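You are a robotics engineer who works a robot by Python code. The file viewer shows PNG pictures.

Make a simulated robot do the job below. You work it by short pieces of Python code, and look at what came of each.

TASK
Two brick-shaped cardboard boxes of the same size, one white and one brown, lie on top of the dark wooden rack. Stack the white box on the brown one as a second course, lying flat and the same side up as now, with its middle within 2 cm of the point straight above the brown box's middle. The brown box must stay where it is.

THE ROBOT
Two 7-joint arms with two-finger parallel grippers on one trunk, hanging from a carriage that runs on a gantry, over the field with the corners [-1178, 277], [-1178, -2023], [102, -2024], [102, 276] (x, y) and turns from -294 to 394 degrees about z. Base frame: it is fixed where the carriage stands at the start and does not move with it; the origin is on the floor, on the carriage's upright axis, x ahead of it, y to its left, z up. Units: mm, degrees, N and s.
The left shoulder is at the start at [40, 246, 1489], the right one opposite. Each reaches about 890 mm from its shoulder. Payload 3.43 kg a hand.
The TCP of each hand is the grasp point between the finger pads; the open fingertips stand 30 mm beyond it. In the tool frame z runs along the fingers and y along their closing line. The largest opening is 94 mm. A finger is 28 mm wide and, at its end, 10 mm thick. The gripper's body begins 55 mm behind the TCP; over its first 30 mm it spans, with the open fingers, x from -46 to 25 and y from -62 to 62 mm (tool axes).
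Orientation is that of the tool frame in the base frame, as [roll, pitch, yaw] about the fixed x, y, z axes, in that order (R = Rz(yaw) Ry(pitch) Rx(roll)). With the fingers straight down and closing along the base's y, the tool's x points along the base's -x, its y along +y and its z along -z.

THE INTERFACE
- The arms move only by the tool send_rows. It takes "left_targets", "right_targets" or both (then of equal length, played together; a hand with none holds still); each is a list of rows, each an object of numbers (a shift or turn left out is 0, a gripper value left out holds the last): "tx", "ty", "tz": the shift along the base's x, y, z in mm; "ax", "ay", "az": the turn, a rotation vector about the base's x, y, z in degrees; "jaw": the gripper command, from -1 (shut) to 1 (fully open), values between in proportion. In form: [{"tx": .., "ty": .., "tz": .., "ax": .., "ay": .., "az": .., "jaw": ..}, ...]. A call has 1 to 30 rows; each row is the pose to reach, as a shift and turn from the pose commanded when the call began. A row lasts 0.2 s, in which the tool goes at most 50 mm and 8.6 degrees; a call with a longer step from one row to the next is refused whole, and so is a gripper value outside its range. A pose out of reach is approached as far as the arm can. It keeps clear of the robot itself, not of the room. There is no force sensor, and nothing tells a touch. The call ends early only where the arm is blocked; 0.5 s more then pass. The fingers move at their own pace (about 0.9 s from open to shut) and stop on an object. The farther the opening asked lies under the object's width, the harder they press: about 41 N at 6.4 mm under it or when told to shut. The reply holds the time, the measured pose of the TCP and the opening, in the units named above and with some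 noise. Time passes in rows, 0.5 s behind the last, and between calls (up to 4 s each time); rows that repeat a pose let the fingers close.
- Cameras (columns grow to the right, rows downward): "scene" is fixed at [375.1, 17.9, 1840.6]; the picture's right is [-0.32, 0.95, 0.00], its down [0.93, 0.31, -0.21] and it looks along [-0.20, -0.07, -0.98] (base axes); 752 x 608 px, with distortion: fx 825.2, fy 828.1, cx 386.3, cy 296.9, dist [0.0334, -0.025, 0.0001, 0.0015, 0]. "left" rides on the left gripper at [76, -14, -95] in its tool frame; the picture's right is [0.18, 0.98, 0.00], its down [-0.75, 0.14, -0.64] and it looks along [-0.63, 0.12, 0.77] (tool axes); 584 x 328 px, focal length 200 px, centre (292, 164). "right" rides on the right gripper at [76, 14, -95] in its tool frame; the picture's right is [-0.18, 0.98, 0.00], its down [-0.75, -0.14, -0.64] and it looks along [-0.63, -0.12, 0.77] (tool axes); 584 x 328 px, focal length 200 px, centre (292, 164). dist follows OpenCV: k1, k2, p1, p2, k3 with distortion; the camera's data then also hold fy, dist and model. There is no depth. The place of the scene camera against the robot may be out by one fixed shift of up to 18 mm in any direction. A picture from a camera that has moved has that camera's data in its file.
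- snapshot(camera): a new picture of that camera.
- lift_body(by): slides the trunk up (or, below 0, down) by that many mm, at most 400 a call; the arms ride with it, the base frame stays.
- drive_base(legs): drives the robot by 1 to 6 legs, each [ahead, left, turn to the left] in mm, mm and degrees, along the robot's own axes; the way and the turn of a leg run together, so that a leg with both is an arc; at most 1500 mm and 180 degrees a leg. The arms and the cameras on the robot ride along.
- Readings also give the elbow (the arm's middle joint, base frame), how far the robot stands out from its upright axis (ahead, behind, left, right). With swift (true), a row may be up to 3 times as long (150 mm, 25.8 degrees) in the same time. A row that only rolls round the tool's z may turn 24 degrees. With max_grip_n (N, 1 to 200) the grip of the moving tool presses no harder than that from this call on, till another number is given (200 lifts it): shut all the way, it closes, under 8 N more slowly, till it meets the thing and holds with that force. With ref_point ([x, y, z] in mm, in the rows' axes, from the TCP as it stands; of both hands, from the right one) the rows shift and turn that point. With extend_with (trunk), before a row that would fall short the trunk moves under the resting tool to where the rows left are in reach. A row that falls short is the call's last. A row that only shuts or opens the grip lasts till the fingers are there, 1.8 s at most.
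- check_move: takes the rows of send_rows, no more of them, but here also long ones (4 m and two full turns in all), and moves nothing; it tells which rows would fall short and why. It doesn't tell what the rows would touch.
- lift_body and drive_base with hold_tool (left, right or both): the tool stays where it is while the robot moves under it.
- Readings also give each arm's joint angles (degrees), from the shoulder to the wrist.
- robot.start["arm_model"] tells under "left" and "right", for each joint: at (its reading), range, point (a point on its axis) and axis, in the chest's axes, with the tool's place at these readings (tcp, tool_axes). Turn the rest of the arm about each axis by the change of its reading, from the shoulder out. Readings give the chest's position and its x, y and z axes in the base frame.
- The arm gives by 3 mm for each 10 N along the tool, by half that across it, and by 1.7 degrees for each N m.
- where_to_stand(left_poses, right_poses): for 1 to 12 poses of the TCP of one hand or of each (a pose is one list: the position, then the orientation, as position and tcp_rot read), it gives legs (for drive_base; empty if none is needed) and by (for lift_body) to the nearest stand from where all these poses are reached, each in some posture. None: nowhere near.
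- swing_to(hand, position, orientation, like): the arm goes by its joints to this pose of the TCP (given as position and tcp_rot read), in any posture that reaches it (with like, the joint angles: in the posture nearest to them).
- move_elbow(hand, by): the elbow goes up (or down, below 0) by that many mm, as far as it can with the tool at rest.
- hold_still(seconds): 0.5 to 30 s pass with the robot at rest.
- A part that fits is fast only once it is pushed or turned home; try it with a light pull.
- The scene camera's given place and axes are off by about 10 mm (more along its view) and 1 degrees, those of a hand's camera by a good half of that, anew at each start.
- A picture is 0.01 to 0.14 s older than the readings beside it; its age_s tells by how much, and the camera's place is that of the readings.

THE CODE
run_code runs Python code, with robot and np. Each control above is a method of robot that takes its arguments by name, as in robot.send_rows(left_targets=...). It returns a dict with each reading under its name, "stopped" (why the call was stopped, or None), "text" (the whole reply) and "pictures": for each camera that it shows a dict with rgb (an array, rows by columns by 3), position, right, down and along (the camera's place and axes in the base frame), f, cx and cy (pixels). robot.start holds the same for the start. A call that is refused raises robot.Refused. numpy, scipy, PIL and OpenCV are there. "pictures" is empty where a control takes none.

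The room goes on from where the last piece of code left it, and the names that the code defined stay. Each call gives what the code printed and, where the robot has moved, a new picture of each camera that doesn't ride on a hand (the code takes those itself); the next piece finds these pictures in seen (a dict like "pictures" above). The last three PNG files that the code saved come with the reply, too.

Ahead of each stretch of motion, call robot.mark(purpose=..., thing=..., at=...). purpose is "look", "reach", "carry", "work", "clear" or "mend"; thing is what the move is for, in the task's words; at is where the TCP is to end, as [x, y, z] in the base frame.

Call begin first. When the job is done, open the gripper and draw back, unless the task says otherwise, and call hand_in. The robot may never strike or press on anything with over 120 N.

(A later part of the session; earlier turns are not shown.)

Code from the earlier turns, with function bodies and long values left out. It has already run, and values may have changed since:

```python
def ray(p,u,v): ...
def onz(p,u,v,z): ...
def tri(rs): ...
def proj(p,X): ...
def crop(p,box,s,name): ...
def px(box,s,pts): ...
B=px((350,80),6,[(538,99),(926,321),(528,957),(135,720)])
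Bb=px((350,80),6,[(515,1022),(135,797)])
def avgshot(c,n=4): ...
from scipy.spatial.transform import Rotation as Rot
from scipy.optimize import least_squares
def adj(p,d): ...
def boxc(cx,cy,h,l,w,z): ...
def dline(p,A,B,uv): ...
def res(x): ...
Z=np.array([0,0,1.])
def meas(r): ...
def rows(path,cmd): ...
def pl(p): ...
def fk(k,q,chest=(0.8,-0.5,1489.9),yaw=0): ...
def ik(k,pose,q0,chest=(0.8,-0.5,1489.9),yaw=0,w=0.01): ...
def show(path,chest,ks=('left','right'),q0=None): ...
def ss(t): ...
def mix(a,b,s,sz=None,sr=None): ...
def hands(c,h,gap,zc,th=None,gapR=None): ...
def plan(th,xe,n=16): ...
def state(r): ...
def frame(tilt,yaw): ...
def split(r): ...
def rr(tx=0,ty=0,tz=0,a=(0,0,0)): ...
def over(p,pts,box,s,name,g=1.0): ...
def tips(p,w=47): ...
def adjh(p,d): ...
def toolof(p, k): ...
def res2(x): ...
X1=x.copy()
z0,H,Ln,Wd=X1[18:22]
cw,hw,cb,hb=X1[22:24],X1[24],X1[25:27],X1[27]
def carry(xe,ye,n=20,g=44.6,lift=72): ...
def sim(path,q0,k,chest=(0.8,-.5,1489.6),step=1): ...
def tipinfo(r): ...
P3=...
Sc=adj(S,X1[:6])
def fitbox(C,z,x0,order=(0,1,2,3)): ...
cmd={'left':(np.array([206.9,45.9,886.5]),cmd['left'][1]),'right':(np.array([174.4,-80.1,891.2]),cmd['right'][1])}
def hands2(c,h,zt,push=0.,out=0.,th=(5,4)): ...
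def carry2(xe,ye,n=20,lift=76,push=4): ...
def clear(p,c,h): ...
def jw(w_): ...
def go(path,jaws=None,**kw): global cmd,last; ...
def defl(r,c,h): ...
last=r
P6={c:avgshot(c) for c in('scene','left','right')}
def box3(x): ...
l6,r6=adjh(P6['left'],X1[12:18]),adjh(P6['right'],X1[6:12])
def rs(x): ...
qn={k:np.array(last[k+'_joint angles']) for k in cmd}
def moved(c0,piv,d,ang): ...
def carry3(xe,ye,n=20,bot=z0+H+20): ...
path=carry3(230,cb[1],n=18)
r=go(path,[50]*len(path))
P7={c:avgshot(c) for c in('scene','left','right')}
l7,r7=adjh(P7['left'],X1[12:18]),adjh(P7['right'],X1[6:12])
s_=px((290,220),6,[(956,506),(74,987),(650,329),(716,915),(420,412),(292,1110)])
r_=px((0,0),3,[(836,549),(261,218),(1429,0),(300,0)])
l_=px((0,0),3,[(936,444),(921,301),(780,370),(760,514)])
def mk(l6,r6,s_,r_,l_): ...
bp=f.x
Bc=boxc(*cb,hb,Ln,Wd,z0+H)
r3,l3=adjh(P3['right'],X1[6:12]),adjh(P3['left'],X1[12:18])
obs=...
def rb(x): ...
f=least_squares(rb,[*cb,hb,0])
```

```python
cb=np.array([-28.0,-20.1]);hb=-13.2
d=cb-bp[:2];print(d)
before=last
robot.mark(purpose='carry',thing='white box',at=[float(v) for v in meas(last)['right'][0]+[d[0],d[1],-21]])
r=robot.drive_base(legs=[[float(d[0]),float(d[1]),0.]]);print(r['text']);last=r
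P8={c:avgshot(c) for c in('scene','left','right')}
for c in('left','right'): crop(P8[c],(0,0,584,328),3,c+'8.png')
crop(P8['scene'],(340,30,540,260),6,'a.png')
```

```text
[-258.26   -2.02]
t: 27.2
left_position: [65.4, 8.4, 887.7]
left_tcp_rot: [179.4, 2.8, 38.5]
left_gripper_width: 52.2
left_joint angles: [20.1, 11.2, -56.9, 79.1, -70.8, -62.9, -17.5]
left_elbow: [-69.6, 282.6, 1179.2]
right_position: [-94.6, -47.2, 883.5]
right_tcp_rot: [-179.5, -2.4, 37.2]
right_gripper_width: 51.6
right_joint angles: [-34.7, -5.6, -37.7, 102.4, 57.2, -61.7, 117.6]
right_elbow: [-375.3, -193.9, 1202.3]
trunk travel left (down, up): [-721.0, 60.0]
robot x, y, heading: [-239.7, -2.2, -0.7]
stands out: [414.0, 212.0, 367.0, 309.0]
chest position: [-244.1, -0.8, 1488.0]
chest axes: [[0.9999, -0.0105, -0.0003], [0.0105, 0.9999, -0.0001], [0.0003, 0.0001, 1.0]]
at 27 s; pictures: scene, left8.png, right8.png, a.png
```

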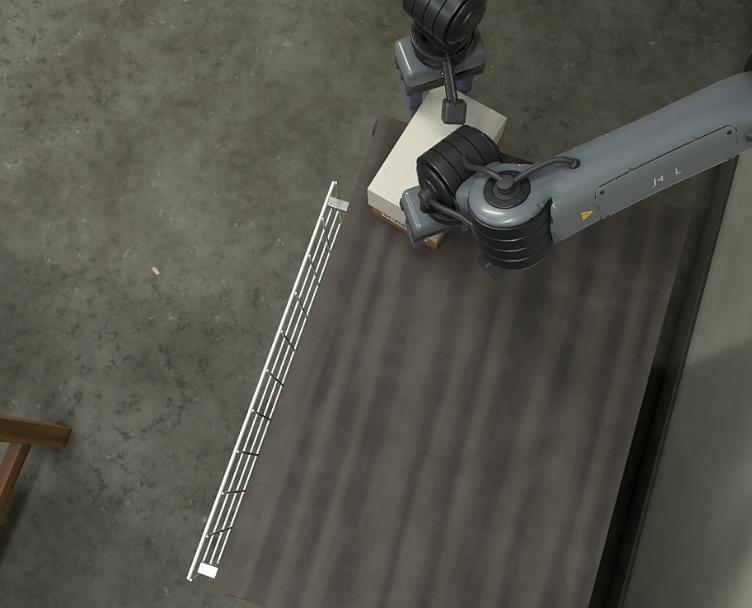

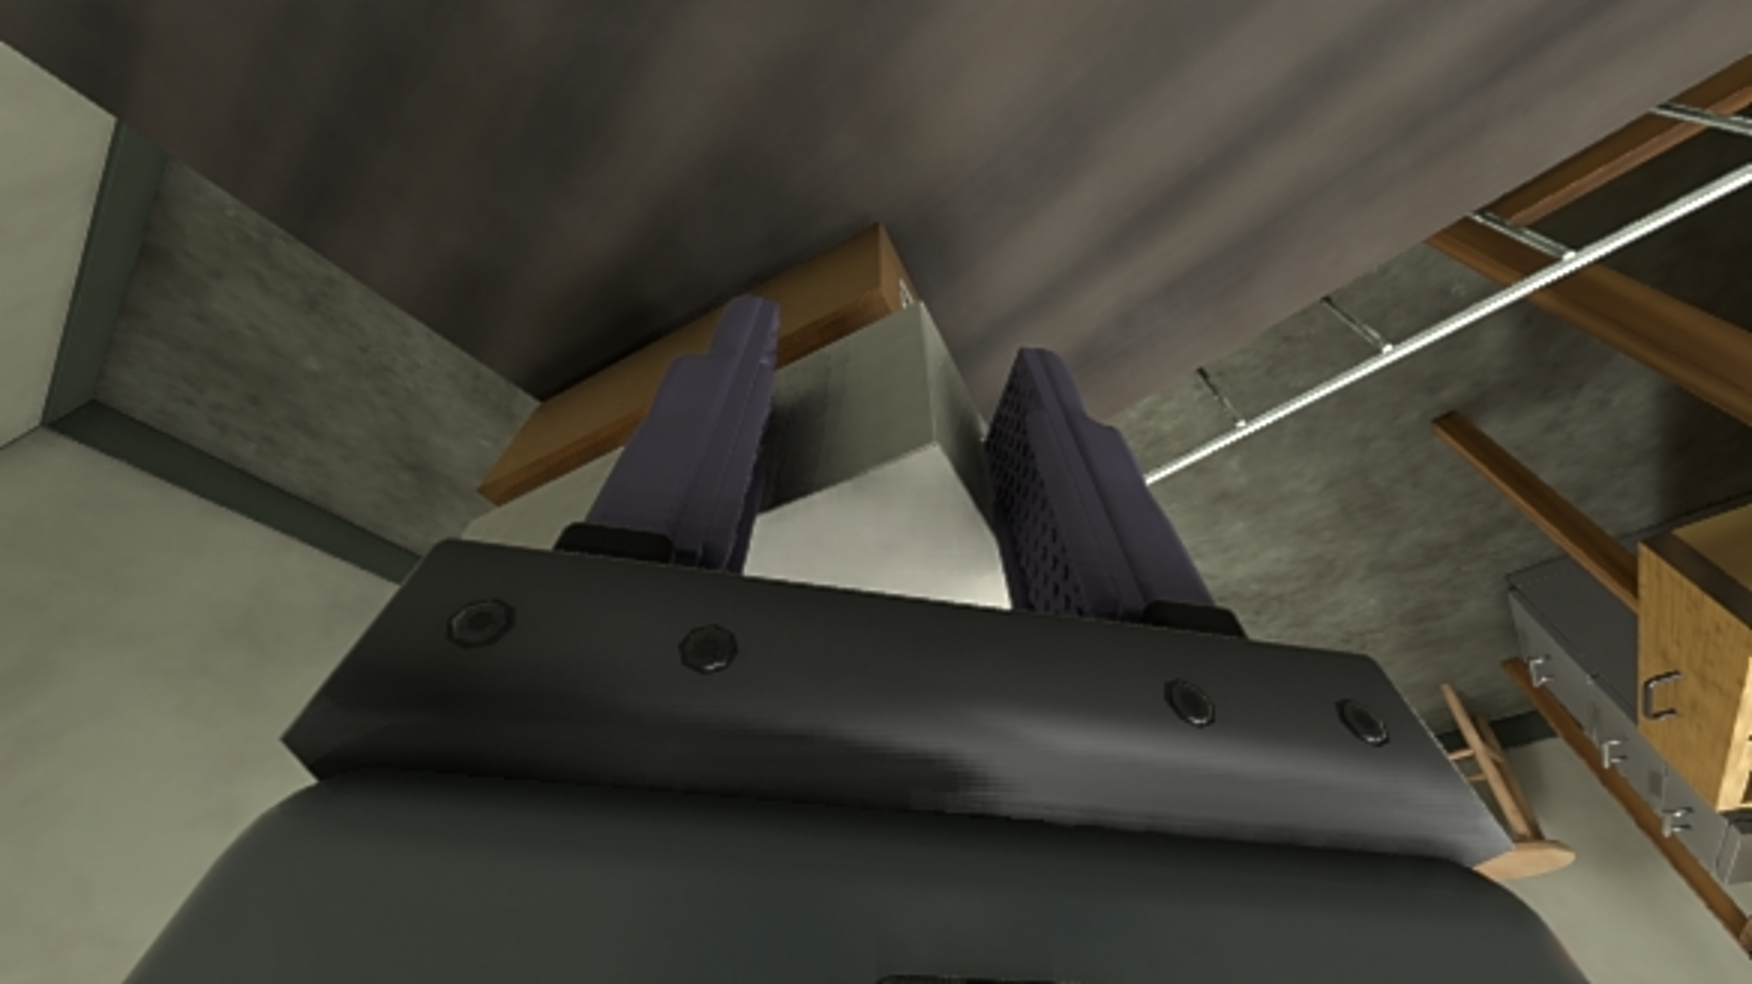

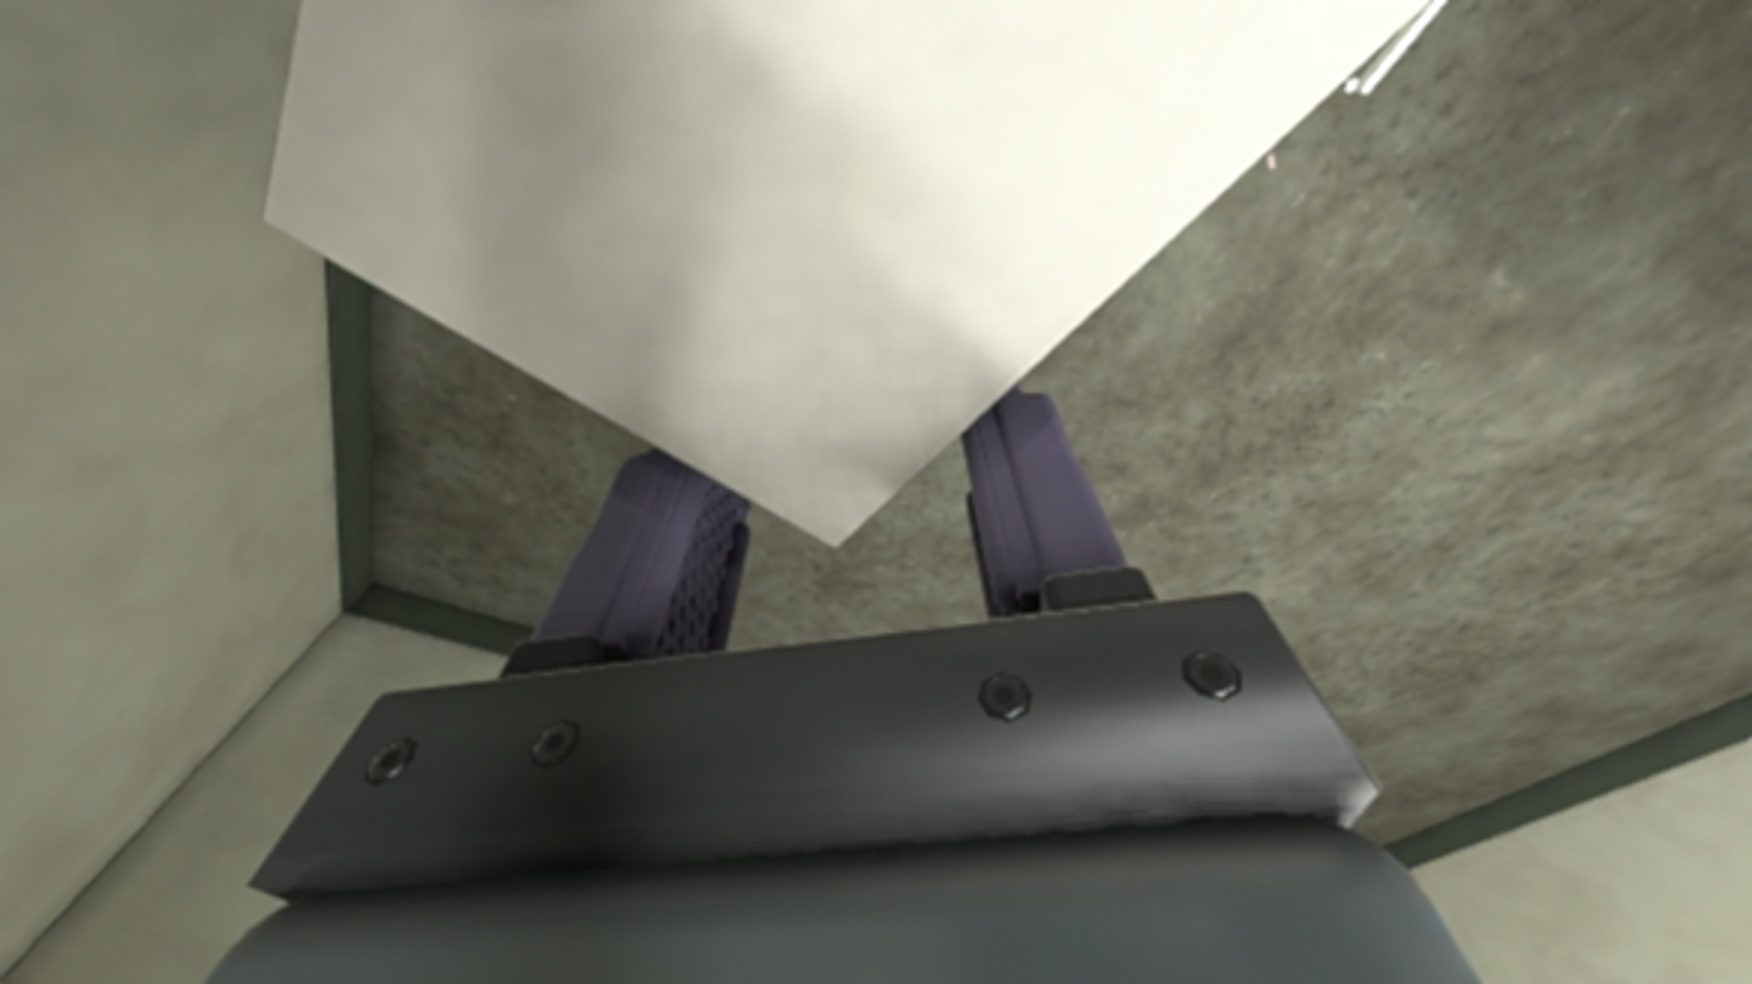

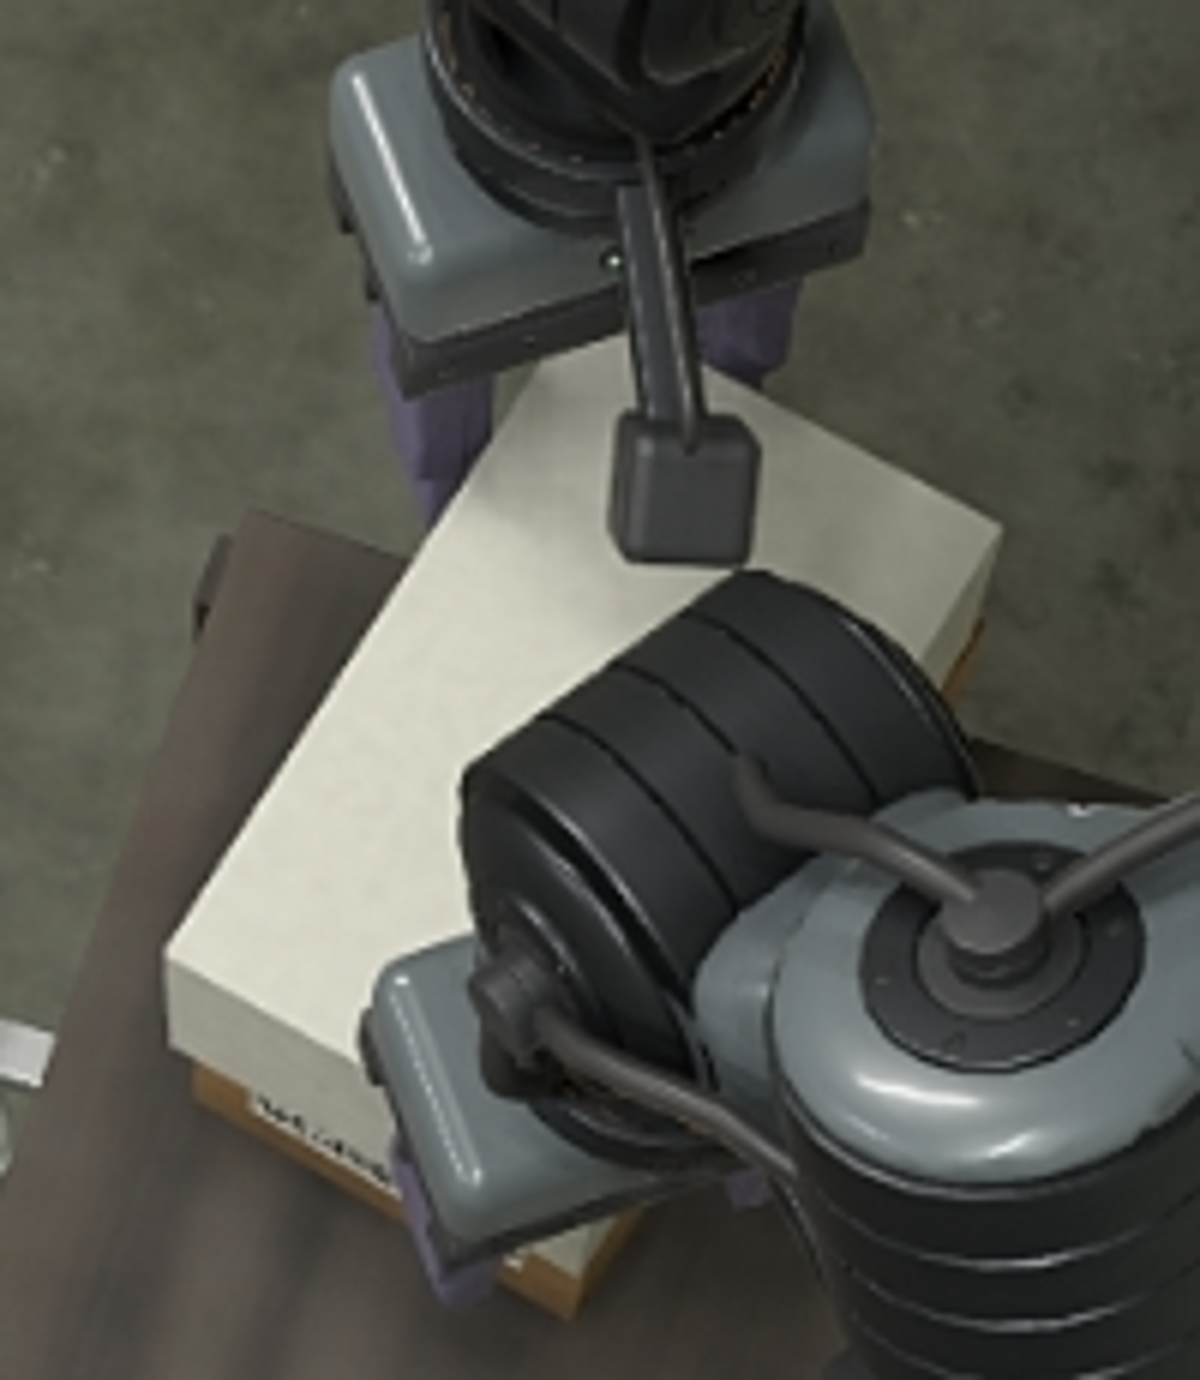

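```python
l8,r8=adjh(P8['left'],X1[12:18]),adjh(P8['right'],X1[6:12])
s_=px((340,30),6,[(1003,526),(166,954),(770,398),(920,668),(500,433),(355,1058)])
r_=px((0,0),3,[(836,548),(263,218),(1429,0),(302,0)])
l_=px((0,0),3,[(936,443),(921,302),(780,370),(760,514)])
f=least_squares(mk(l8,r8,s_,r_,l_),[-14,-20,860,0,0,-13]);bp=f.x;print(bp,f.fun.round(1));print('bottom above brown top',box3(bp)[4:,2]-z0-H)
Bc=boxc(*cb,hb,Ln,Wd,z0+H)
for X,uv in((Bc[1]-[0,0,H],(879,222)),(Bc[1],(882,286)),(Bc[0],(478,491))): print(proj(l8,X)-np.array(px((0,0),3,[uv])[0]))
for X,uv in((Bc[1]-[0,0,H],(574,1322)),(Bc[2]-[0,0,H],(195,1098)),(Bc[0],(986,621))): print(proj(Sc,X)-np.array(px((340,30),6,[uv])[0]))
print(proj(Sc,box3(bp)[6])-np.array(px((340,30),6,[(170,1046)])[0]))
# the commanded poses rode along with the base
mb,ma=meas(before),meas(last)
Ry=Rot.from_euler('z',-0.6,degrees=True)
t_=np.mean([ma[k][0]-Ry.apply(mb[k][0]) for k in cmd],0);t_[2]=0
cmd_pre=dict(cmd)
cmd={k:(Ry.apply(cmd_pre[k][0])+t_,Ry*cmd_pre[k][1]) for k in cmd};state(last)
```

```text
[-13.33 -21.93 862.88   0.19  -2.02 -11.78] [ 2.3 -2.3  1.3  0.5 -2.5  0.3  0.7 -0.4 -0.1 -1.1  1.9 -0.6  0.4 -0.1  2.7 -0.5  3.2 -1.4  0.5  0.3]
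bottom above brown top [19.81 25.76 25.43 19.48]
[2.11 0.05]
[1.75 1.26]
[0.48 1.13]
[-0.05 -0.49]
[ 0.48 -0.61]
[ 0.4  -0.42]
[-0.2   0.82]
left cmd [ 55.46   4.92 886.84] err [9.94 3.48 0.86] rot err [ 0.87 -2.11  1.88]
right cmd [-81.97 -47.77 887.12] err [-12.63   0.57  -3.62] rot err [-0.56  1.58  0.57]
at 27 s; pictures: none, as the robot has not moved
```

```python
d=np.r_[cb-bp[:2],0];d[0]+=0.3;N=9;path=[]
for i in range(1,N+1):
    t=i/N;s=ss(t/.6);sz=ss(t)
    p=moved(cmd,bp[:3],d*s,-1.2*s)
    path.append({k:(p[k][0]-Z*(dz*sz),p[k][1]) for k,dz in(('left',27.5),('right',23.5))})
ck=robot.check_move(**rows(path,cmd))['text'];print(ck)
if ck.startswith('every'):
    robot.mark(purpose='carry',thing='white box',at=[float(v) for v in path[-1]['right'][0]+[-13,0,0]])
    r=go(path,[50]*N);defl(r,cb,hb)
    P9={c:avgshot(c) for c in('scene','left','right')}
    crop(P9['left'],(120,40,420,220),5,'left9.png')
    crop(P9['right'],(0,0,584,328),2,'right9.png')
    crop(P9['scene'],(340,30,540,260),6,'a.png')
```

```text
every row is in reach
t: 29.4
left_position: [50.2, 7.4, 863.4]
left_tcp_rot: [179.1, 3.6, 37.0]
left_gripper_width: 52.7
left_joint angles: [19.6, 12.5, -61.2, 77.5, -62.2, -59.8, -23.7]
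left_elbow: [-73.7, 288.9, 1175.6]
right_position: [-112.1, -45.5, 861.8]
right_tcp_rot: [-179.9, -1.9, 35.6]
right_gripper_width: 51.7
right_joint angles: [-35.4, -4.5, -37.7, 98.7, 51.1, -59.1, 126.6]
right_elbow: [-380.1, -197.8, 1202.1]
left joints allow a turn about the tool's z of: [210.0, -260.0]
right joints allow a turn about the tool's z of: [0.0, -360.0]
trunk travel left (down, up): [-721.0, 60.0]
robot x, y, heading: [-244.1, -2.1, -0.6]
stands out: [394.0, 217.0, 374.0, 310.0]
chest position: [-244.8, 0.0, 1489.5]
chest axes: [[0.9999, -0.0105, -0.0003], [0.0105, 0.9999, 0.0], [0.0003, 0.0, 1.0]]
stopped None
left cmd [ 41.64   5.3  859.34] err [8.56 2.1  4.06] rot err [ 0.1  -1.66  1.61]
right cmd [-96.86 -44.49 863.62] err [-15.24  -1.01  -1.82] rot err [-1.14  1.77  0.15]
left give u,v,z [7.88 5.87 4.23] tool axes [ 9.2   2.04 -5.05] rot (tool) [-1.02  1.41 -1.53] width 52.7
right give u,v,z [-14.52  -3.19  -1.4 ] tool axes [-12.06  -8.8    0.56] rot (tool) [ 0.11 -2.1  -0.14] width 51.7
at 29 s; pictures: scene, left9.png, right9.png, a.png
```

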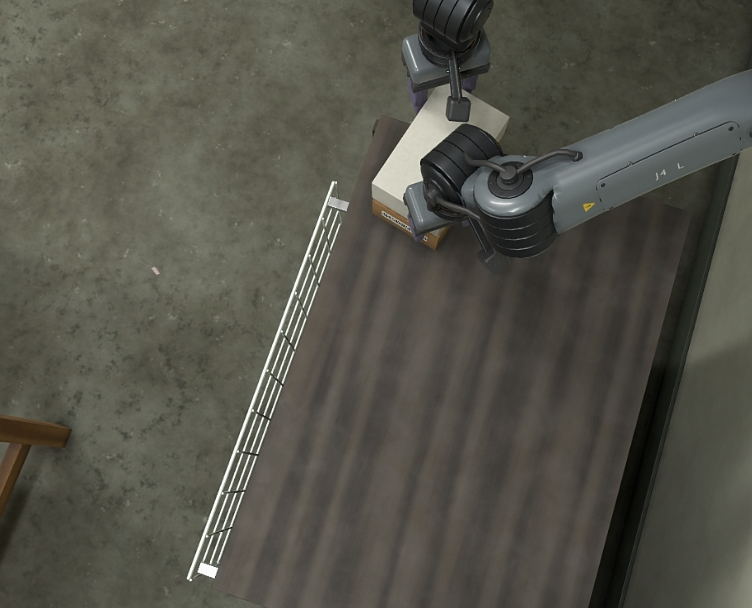

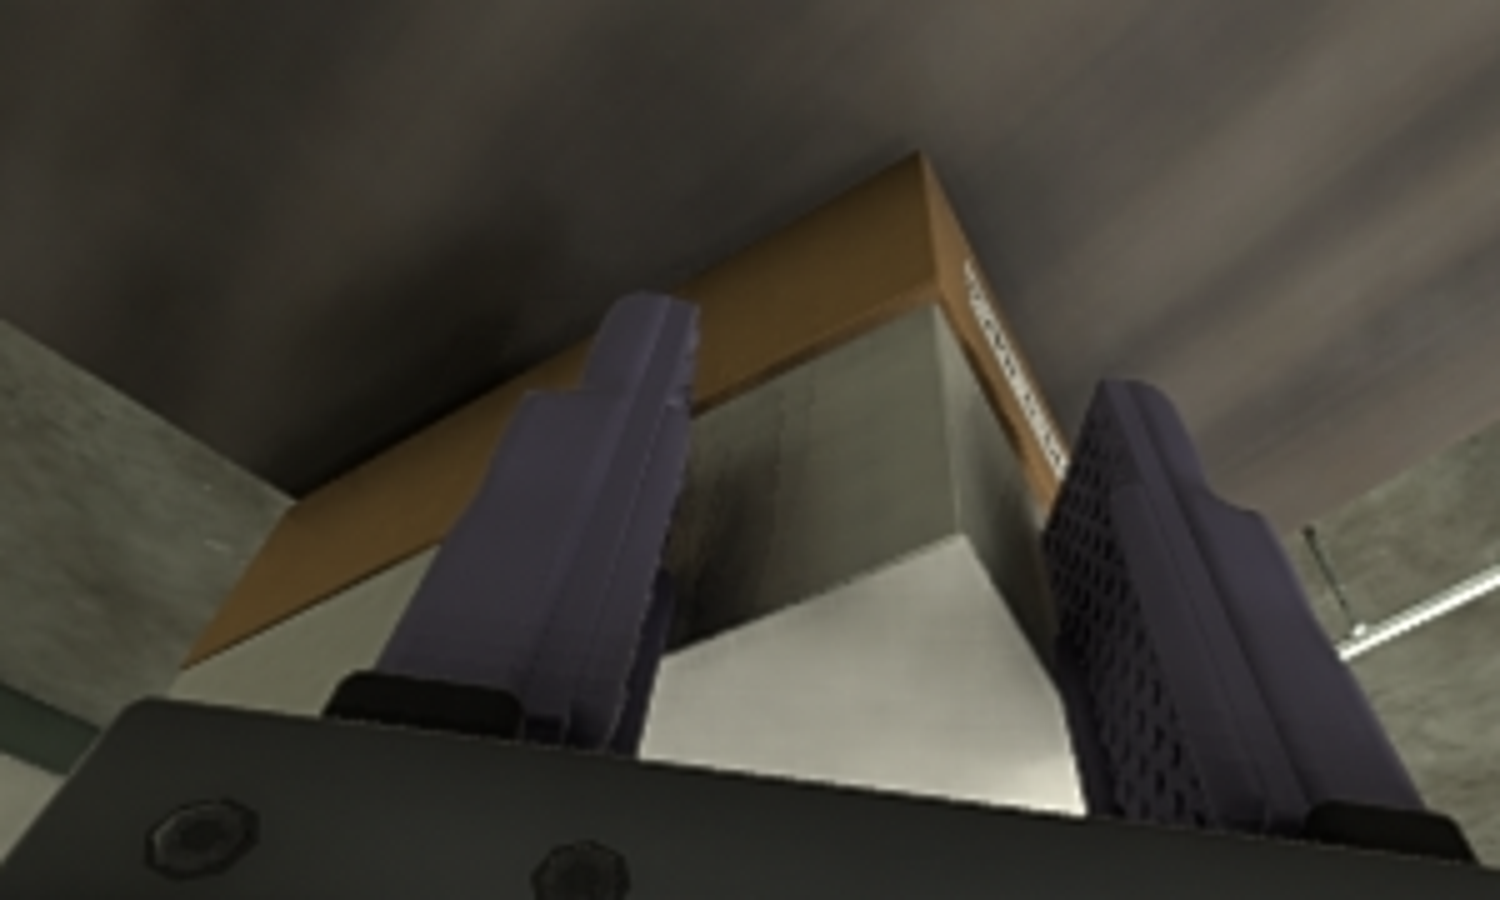

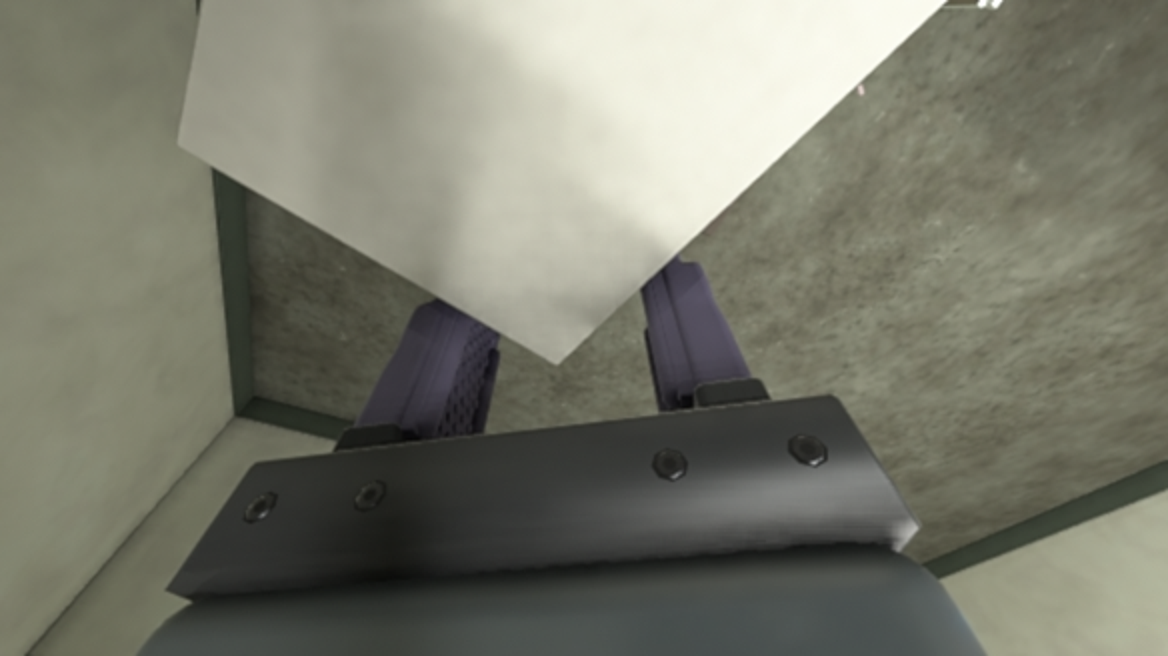

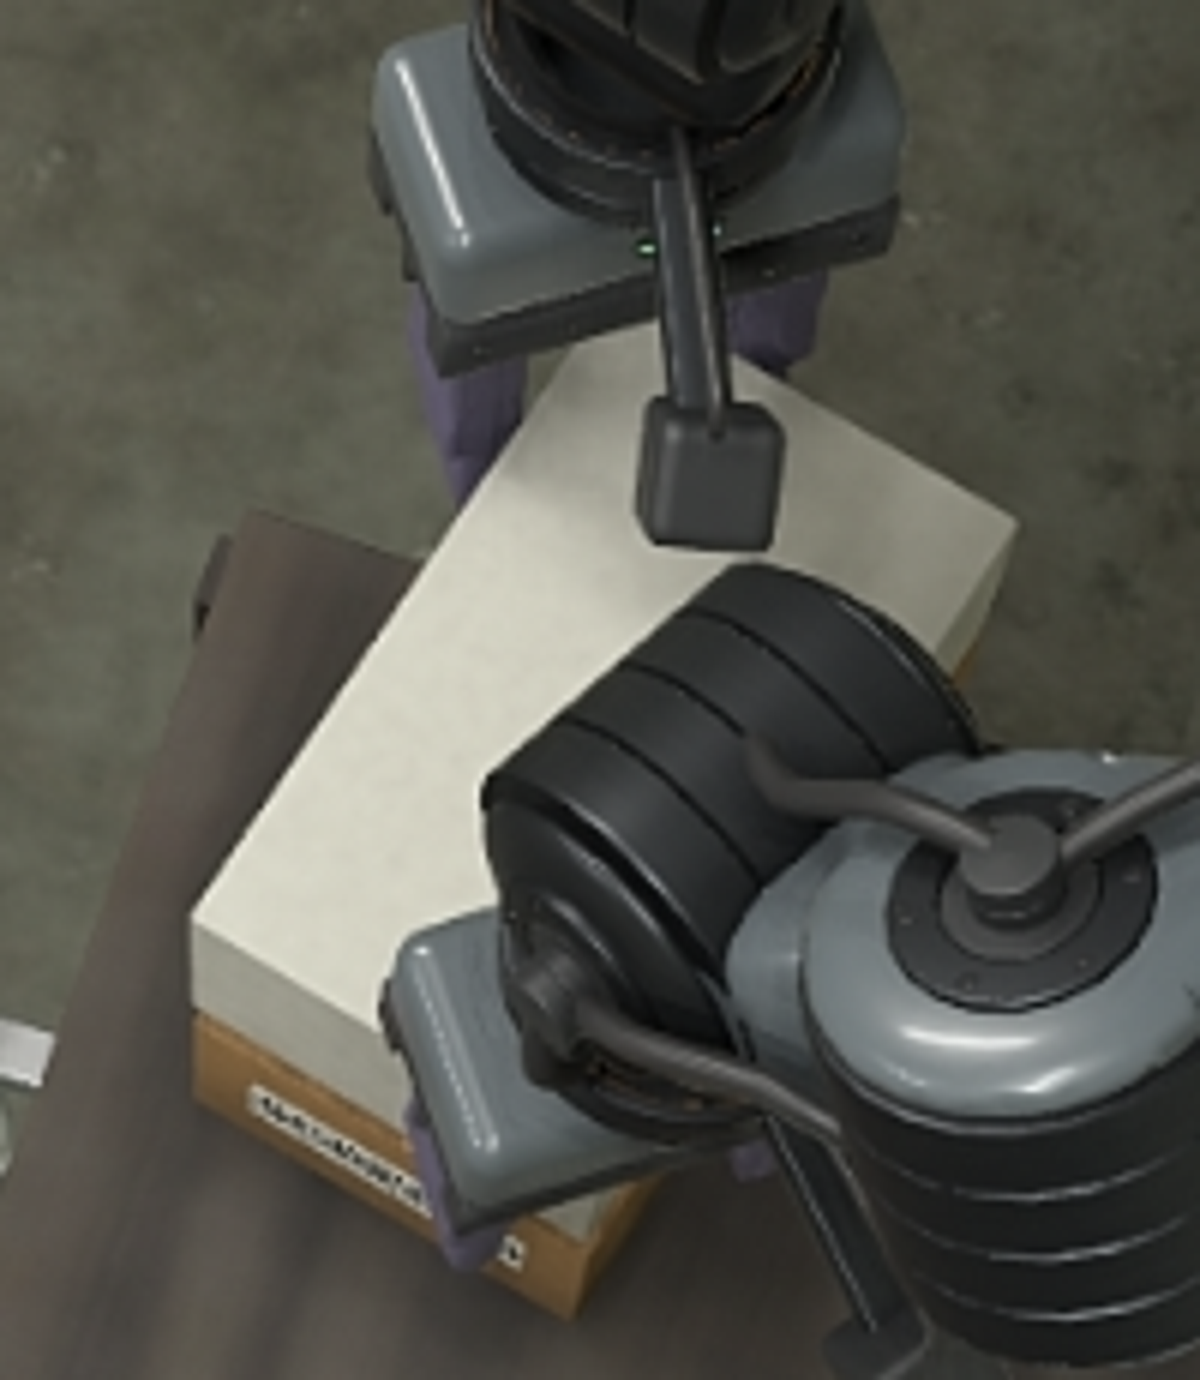

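```python
m=meas(last);qn={k:np.array(last[k+'_joint angles']) for k in cmd}
a=np.radians(hb+45);b=np.array([np.cos(a),np.sin(a),0])
rel={'left':np.array([9.,2.8,2.]),'right':np.array([-14.8,-0.5,-0.5])}
away={'left':np.array([10.,130,100]),'right':np.array([10.,-110,100])}
path=[];jaws=[]
for i in range(1,17):
    s1=ss(i/4);s2=ss((i-3)/4);sz=ss((i-6)/7);s3=ss((i-9)/7);o={}
    for k,s in(('left',1),('right',-1)):
        o[k]=(cmd[k][0]+rel[k]*s1+s*b*10*s2+away[k]*np.array([s3,s3,sz]),mix(cmd[k],m[k],s1)[1])
    path.append(o);jaws.append(50 if i<4 else 94)
for k in cmd: sim(path,qn[k],k,chest=(-244.8,0,1489.5),step=3)
print([round(min(p[k][0][2] for k in p)-30-(z0+2*H)) for p in path])
ck=robot.check_move(**rows(path,cmd))['text'];print(ck)
if ck.startswith('every'):
    robot.mark(purpose='clear',thing='white box',at=[float(v) for v in path[-1]['right'][0]])
    r=go(path,jaws)
    PA={c:avgshot(c) for c in('scene','left','right')}
    for c in('left','right'): crop(PA[c],(0,0,584,328),2,c+'A.png')
    crop(PA['scene'],(340,50,540,260),6,'a.png')
```

```text
left 0 [ 43.   6. 860.] [ 20.  11. -62.  76. -63. -59. -25.] 0.0 elbow [ -77.  286. 1177.]
left 3 [ 52.   9. 861.] [ 20.  12. -62.  76. -62. -59. -25.] 0.0 elbow [ -76.  290. 1178.]
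left 6 [ 59.  13. 867.] [ 20.  12. -60.  77. -64. -59. -24.] 0.0 elbow [ -73.  292. 1179.]
left 9 [ 60.  21. 922.] [ 21.  12. -55.  85. -84. -62.  -7.] 0.0 elbow [ -67.  293. 1182.]
left 12 [ 65.  92. 961.] [ 35.  28. -71. 100. -84. -44.   8.] 0.0 elbow [ -15.  378. 1240.]
left 15 [ 69. 143. 961.] [ 34.  36. -69. 103. -81. -42.   2.] 0.0 elbow [ -32.  421. 1254.]
right 0 [-99. -45. 864.] [-36.  -5. -36.  99.  48. -58. 128.] 0.0 elbow [-380. -199. 1202.]
right 3 [-113.  -46.  863.] [-36.  -4. -37.  99.  51. -59. 127.] 0.0 elbow [-382. -201. 1203.]
right 6 [-120.  -50.  869.] [-37.  -3. -38. 101.  52. -59. 126.] 0.0 elbow [-389. -206. 1206.]
right 9 [-120.  -56.  924.] [-36.  -1. -45. 110.  74. -64. 111.] 0.0 elbow [-384. -217. 1202.]
right 12 [-114. -117.  963.] [-41.  -5. -35. 122.  84. -65.  86.] 0.0 elbow [-405. -198. 1219.]
right 15 [-110. -160.  963.] [-42.  -2. -29. 126.  78. -70.  88.] 0.0 elbow [-413. -222. 1221.]
[-38, -37, -37, -36, -36, -36, -31, -16, 3, 24, 44, 58, 64, 64, 64, 64]
every row is in reach
t: 33.1
left_position: [67.0, 142.7, 961.2]
left_tcp_rot: [179.4, 3.4, 37.2]
left_gripper_width: 93.9
left_joint angles: [46.4, 38.2, -86.5, 105.9, -72.1, -35.5, 7.7]
left_elbow: [7.4, 423.8, 1295.0]
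right_position: [-111.5, -158.6, 964.2]
right_tcp_rot: [-180.0, -2.0, 35.6]
right_gripper_width: 94.0
right_joint angles: [-43.4, -5.9, -27.3, 125.8, 78.0, -67.7, 83.0]
right_elbow: [-415.9, -197.3, 1225.5]
left joints allow a turn about the tool's z of: [200.0, -170.0]
right joints allow a turn about the tool's z of: [0.0, -360.0]
trunk travel left (down, up): [-721.0, 60.0]
robot x, y, heading: [-244.0, -2.2, -0.6]
stands out: [426.0, 247.0, 499.0, 309.0]
chest position: [-244.5, -1.7, 1488.1]
chest axes: [[0.9999, -0.0105, 0.0], [0.0105, 0.9999, 0.0], [0.0, 0.0, 1.0]]
stopped None
left cmd [ 69.14 143.37 961.34] err [-2.14 -0.67 -0.14] rot err [0.36 0.02 0.18]
right cmd [-110.16 -160.26  963.12] err [-1.34  1.66  1.08] rot err [-0.02 -0.14 -0.  ]
at 33 s; pictures: scene, leftA.png, rightA.png, a.png
```

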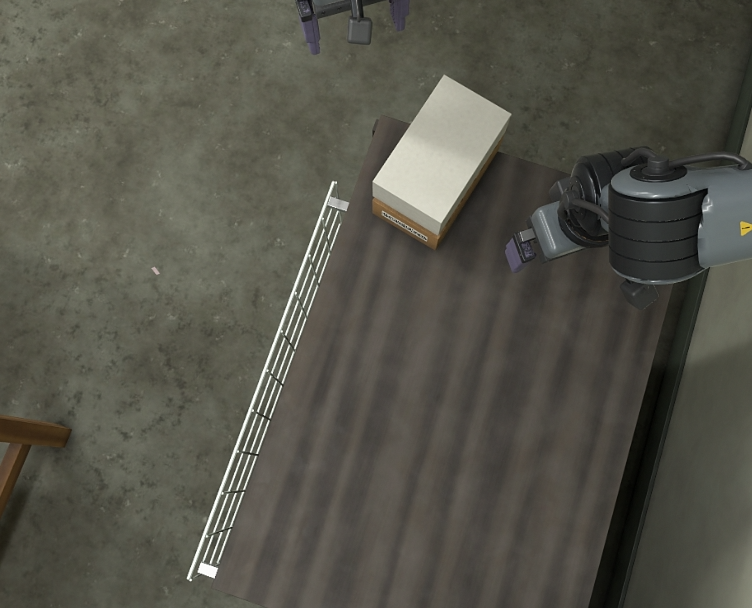

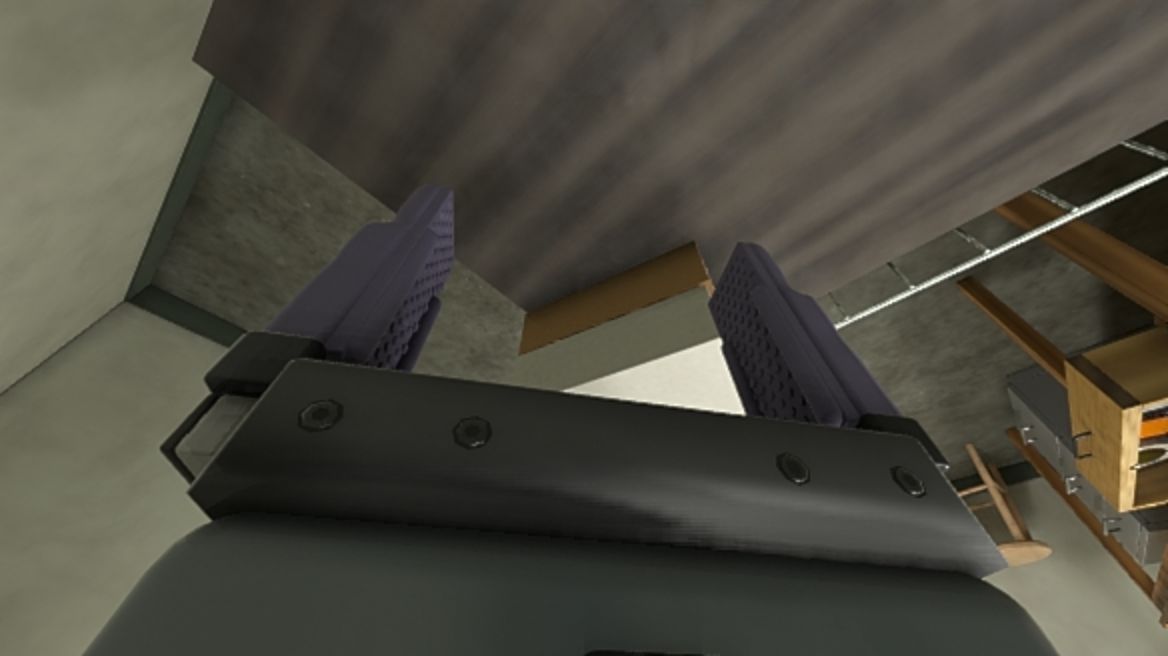

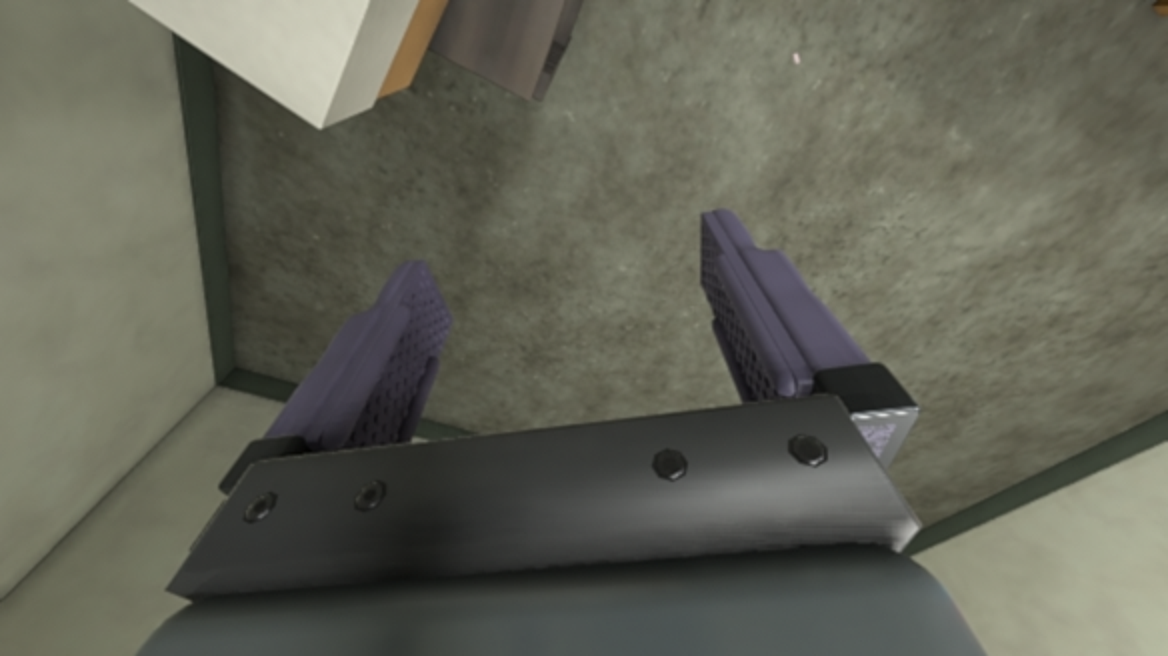

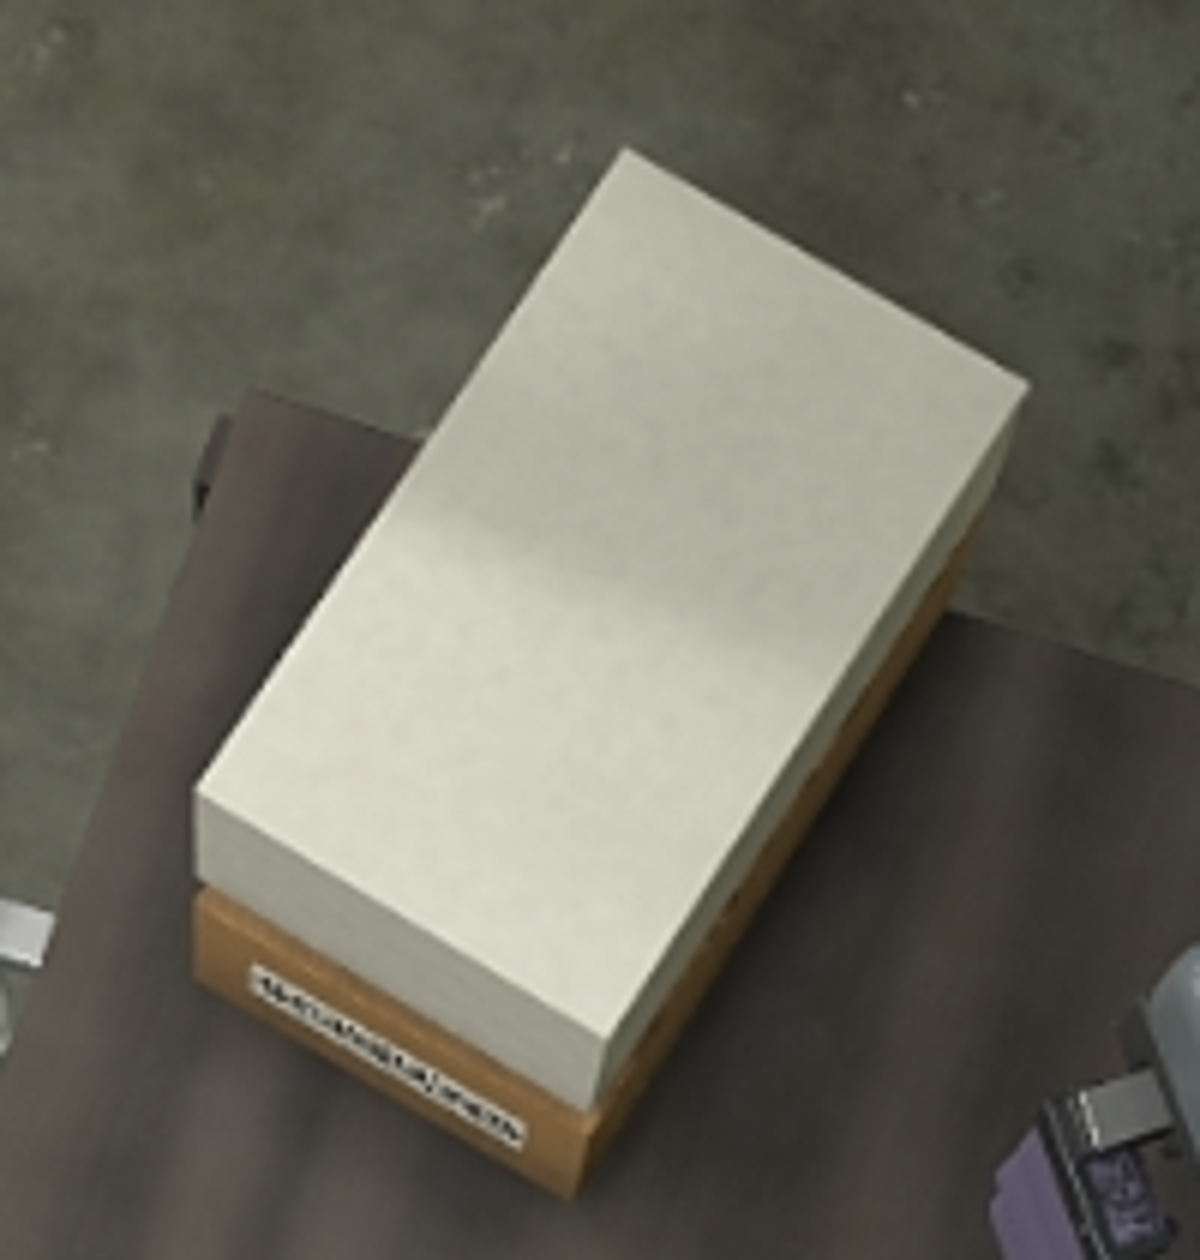

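```python
WA=px((340,50),6,[(626,147),(1031,385),(606,1039),(196,790)])
w_,e=fitbox(WA,z0+2*H,[-28,-20,-13],order=(3,0,1,2));b_,_=fitbox(B,z0+H,[-28,-20,-13],order=(3,0,1,2))
print('white',w_,e.round(1),'brown',b_,'offset mm',np.linalg.norm(w_[:2]-b_[:2]).round(1))
print('brown bottom corners, now minus start (px)',np.array(px((340,50),6,[(574,1202),(195,977)]))-np.array(Bb))
```

```text
white [-31.04 -20.78 -13.89] [ 0.1 -0.3  0.2 -0.2  0.1  0.4 -0.3  0. ] brown [-26.96 -20.31 -13.18] offset mm 4.1
brown bottom corners, now minus start (px) [[-0.17  0.  ]
 [ 0.    0.  ]]
at 33 s; pictures: none, as the robot has not moved
```

Request:
hand_in()

```text
Handed in.
```

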